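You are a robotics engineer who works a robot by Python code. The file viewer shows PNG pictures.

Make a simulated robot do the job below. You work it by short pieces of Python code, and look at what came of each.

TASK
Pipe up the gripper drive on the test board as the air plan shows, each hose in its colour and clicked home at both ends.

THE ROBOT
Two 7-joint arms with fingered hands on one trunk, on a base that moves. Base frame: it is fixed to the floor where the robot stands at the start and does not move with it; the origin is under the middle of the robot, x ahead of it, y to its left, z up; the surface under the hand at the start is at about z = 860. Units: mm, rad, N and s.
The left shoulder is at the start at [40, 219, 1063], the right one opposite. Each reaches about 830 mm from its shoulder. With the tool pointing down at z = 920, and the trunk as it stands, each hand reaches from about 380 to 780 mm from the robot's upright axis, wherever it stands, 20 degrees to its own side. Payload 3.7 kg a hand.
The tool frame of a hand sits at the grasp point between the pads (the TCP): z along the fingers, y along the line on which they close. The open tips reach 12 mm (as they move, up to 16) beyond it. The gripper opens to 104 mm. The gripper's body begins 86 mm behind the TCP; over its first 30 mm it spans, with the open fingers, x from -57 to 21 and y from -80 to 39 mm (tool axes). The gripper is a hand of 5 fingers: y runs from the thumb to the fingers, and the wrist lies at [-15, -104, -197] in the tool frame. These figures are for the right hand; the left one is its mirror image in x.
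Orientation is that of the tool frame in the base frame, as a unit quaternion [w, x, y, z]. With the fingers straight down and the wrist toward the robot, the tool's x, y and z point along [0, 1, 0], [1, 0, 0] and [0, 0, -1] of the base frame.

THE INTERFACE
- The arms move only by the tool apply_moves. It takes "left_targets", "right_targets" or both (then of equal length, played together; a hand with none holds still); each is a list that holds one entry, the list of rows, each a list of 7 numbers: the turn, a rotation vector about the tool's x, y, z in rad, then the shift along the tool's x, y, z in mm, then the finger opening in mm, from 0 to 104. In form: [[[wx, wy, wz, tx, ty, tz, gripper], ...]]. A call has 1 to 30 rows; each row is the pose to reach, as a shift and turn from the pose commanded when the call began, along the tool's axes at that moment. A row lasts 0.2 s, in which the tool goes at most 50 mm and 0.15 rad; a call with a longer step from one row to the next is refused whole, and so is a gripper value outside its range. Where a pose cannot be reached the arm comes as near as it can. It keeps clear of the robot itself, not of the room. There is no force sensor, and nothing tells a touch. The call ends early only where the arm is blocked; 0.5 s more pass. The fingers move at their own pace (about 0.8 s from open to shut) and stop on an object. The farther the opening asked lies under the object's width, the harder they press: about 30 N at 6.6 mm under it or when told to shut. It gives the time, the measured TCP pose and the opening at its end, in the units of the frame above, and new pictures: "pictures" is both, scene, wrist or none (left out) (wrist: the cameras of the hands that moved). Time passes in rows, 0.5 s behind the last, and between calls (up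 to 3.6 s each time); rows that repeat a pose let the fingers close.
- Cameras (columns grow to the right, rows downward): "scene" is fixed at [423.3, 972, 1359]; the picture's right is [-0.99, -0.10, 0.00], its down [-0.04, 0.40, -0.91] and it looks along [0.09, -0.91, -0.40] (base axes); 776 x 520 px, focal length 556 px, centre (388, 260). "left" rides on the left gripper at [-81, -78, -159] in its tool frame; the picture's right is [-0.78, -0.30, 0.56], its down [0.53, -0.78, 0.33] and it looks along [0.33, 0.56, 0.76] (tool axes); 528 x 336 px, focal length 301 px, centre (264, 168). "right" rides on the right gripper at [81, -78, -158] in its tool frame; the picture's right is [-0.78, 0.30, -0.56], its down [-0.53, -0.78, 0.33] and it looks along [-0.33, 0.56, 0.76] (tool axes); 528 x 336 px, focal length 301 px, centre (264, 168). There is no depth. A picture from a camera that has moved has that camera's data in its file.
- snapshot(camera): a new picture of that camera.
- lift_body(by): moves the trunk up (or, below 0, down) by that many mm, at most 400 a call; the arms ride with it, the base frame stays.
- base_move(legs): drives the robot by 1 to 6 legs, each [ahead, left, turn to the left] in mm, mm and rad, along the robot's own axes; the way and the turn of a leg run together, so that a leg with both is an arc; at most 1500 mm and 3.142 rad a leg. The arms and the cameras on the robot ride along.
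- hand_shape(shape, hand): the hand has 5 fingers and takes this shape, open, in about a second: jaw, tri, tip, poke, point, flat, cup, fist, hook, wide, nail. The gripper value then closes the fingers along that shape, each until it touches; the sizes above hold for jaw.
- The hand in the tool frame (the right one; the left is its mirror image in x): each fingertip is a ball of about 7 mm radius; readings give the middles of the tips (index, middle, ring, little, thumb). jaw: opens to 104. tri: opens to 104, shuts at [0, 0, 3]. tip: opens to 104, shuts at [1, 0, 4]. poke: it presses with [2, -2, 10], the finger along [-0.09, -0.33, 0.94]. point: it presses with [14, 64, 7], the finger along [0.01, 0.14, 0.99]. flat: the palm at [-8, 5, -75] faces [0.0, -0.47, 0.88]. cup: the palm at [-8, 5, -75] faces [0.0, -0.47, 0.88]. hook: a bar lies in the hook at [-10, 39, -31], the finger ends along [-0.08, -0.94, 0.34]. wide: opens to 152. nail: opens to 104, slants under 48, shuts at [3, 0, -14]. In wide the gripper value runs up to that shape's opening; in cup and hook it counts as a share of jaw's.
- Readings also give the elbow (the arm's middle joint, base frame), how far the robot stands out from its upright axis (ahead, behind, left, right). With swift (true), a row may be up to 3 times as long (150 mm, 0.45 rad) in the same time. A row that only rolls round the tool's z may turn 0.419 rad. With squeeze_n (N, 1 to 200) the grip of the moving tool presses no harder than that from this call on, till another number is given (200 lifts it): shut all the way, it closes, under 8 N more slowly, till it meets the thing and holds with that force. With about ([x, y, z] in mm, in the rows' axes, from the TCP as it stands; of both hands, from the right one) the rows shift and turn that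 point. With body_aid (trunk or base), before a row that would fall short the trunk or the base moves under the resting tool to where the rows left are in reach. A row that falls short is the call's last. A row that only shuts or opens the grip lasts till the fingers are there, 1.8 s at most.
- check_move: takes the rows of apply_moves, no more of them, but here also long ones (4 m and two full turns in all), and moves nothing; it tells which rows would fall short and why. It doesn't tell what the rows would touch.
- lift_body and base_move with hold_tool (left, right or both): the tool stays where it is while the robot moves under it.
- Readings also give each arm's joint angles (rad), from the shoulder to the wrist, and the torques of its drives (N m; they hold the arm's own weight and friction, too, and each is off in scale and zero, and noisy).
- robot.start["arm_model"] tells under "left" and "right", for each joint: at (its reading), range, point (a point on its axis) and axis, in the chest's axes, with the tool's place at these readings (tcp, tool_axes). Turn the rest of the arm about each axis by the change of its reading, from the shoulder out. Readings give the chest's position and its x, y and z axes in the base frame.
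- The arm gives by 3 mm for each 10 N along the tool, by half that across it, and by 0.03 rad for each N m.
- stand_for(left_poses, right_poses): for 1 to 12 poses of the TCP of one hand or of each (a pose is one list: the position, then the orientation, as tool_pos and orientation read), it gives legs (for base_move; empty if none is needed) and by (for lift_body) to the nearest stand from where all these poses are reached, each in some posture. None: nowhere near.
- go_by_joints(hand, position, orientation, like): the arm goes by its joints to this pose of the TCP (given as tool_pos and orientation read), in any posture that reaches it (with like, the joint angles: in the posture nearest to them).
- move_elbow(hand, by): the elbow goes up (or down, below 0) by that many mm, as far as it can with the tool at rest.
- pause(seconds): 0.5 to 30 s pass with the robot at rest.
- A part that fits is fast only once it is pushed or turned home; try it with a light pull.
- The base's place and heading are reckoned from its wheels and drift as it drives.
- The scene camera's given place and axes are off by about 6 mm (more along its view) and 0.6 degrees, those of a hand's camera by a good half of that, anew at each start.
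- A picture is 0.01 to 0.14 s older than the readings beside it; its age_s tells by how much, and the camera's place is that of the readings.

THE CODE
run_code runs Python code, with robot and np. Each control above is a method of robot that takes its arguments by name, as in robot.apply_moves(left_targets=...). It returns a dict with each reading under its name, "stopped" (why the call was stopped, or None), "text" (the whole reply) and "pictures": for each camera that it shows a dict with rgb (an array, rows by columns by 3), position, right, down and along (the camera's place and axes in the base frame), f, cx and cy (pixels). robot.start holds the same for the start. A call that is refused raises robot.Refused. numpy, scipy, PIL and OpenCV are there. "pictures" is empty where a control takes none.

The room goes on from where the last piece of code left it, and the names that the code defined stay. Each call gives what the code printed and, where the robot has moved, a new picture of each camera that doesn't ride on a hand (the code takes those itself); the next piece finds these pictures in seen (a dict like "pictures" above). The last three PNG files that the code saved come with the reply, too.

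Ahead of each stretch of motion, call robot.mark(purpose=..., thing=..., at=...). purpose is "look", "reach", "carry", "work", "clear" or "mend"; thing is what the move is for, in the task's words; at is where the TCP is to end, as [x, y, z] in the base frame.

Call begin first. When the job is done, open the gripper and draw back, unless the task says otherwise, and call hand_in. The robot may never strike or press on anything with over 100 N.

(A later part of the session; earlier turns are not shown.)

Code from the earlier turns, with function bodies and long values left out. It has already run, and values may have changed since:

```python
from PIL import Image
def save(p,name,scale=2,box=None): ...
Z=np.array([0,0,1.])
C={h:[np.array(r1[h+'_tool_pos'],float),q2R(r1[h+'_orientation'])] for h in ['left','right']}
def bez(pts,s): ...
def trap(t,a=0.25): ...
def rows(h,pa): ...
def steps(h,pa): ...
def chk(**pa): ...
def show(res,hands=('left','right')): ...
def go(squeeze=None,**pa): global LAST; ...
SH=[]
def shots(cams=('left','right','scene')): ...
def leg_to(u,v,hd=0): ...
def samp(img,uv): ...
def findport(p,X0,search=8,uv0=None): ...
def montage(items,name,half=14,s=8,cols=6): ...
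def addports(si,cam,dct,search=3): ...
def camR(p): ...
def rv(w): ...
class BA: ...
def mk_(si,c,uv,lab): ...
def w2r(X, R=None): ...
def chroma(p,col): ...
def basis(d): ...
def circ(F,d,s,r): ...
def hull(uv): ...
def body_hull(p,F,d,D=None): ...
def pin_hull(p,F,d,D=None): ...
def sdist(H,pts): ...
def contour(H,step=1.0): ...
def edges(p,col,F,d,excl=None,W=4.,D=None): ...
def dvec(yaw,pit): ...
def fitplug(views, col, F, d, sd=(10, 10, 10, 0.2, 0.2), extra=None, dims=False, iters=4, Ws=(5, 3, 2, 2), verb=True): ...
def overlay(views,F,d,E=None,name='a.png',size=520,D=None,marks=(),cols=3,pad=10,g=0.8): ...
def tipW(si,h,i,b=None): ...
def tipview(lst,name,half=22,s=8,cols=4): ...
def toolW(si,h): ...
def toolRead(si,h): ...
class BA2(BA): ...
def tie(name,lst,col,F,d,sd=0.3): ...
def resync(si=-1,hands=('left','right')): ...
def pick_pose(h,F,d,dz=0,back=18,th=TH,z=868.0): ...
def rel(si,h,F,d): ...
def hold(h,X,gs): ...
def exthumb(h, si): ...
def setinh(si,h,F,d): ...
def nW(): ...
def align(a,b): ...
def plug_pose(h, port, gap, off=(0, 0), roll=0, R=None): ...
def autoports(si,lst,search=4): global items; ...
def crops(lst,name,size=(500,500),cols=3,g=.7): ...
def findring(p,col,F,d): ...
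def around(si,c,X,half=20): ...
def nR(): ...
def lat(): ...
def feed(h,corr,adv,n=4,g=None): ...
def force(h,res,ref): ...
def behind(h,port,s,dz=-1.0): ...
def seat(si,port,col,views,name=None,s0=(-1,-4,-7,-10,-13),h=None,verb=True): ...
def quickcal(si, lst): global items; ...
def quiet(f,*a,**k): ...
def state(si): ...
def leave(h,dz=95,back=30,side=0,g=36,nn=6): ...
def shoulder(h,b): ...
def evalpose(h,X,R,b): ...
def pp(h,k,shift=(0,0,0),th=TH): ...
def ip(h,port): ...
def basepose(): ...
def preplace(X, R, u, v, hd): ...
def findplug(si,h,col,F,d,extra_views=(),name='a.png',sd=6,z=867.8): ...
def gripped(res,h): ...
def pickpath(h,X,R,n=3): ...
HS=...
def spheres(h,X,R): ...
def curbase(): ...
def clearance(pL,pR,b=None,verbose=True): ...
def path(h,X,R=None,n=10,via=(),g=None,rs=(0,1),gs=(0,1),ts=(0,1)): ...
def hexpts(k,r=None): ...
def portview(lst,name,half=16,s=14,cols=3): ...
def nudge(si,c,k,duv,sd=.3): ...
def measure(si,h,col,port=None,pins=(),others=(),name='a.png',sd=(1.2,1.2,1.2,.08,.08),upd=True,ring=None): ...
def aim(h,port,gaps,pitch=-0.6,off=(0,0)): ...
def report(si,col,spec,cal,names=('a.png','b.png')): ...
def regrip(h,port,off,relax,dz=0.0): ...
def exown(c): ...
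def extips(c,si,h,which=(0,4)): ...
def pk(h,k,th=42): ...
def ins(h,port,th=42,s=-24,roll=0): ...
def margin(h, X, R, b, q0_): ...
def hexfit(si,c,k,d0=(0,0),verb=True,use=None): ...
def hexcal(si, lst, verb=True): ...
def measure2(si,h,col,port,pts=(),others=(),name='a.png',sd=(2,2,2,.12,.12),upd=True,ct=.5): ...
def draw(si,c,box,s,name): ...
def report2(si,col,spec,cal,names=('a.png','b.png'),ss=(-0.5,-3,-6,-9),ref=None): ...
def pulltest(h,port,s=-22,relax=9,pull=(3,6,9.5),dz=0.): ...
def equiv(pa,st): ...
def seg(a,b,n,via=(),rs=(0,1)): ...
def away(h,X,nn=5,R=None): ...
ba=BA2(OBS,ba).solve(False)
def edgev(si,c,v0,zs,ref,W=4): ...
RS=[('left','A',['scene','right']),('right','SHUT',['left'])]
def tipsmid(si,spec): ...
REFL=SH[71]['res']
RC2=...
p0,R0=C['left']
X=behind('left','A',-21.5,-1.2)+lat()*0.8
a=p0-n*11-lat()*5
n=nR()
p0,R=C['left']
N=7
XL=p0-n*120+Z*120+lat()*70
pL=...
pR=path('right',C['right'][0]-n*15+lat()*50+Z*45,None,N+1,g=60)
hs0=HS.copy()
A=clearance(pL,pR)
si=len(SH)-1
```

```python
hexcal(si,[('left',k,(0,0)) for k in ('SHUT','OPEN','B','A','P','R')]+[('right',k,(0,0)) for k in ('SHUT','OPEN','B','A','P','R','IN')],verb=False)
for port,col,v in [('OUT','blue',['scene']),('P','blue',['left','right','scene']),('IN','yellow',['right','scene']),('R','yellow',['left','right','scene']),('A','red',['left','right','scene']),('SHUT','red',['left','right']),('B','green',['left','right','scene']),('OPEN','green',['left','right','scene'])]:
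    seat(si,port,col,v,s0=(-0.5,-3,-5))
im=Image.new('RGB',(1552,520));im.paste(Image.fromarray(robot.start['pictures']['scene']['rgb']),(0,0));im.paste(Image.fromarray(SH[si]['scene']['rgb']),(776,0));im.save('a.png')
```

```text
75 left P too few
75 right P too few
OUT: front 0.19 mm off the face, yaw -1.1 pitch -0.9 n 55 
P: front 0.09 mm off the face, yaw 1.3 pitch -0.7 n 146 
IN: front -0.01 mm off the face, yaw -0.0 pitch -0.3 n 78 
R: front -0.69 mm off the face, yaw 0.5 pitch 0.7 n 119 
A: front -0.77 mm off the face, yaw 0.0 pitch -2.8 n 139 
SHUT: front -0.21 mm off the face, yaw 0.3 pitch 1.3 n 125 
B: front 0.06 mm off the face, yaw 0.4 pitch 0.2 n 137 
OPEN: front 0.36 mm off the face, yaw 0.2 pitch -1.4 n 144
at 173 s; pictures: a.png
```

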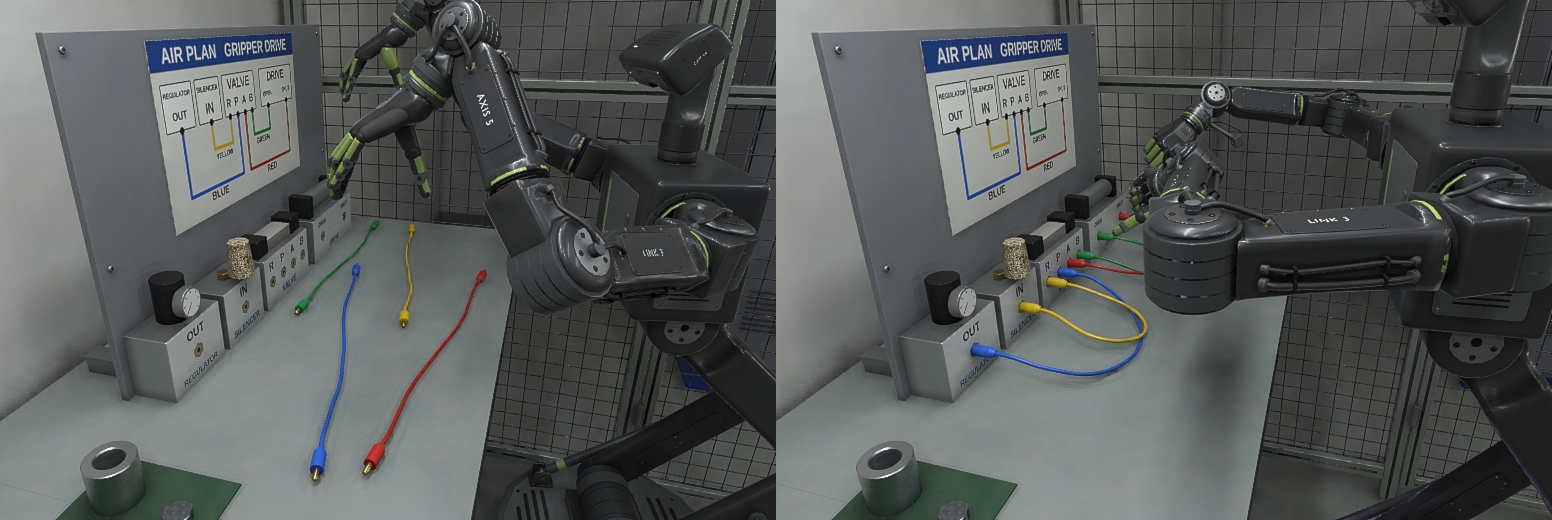

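Request:
hand_in()

```text
Handed in.
```

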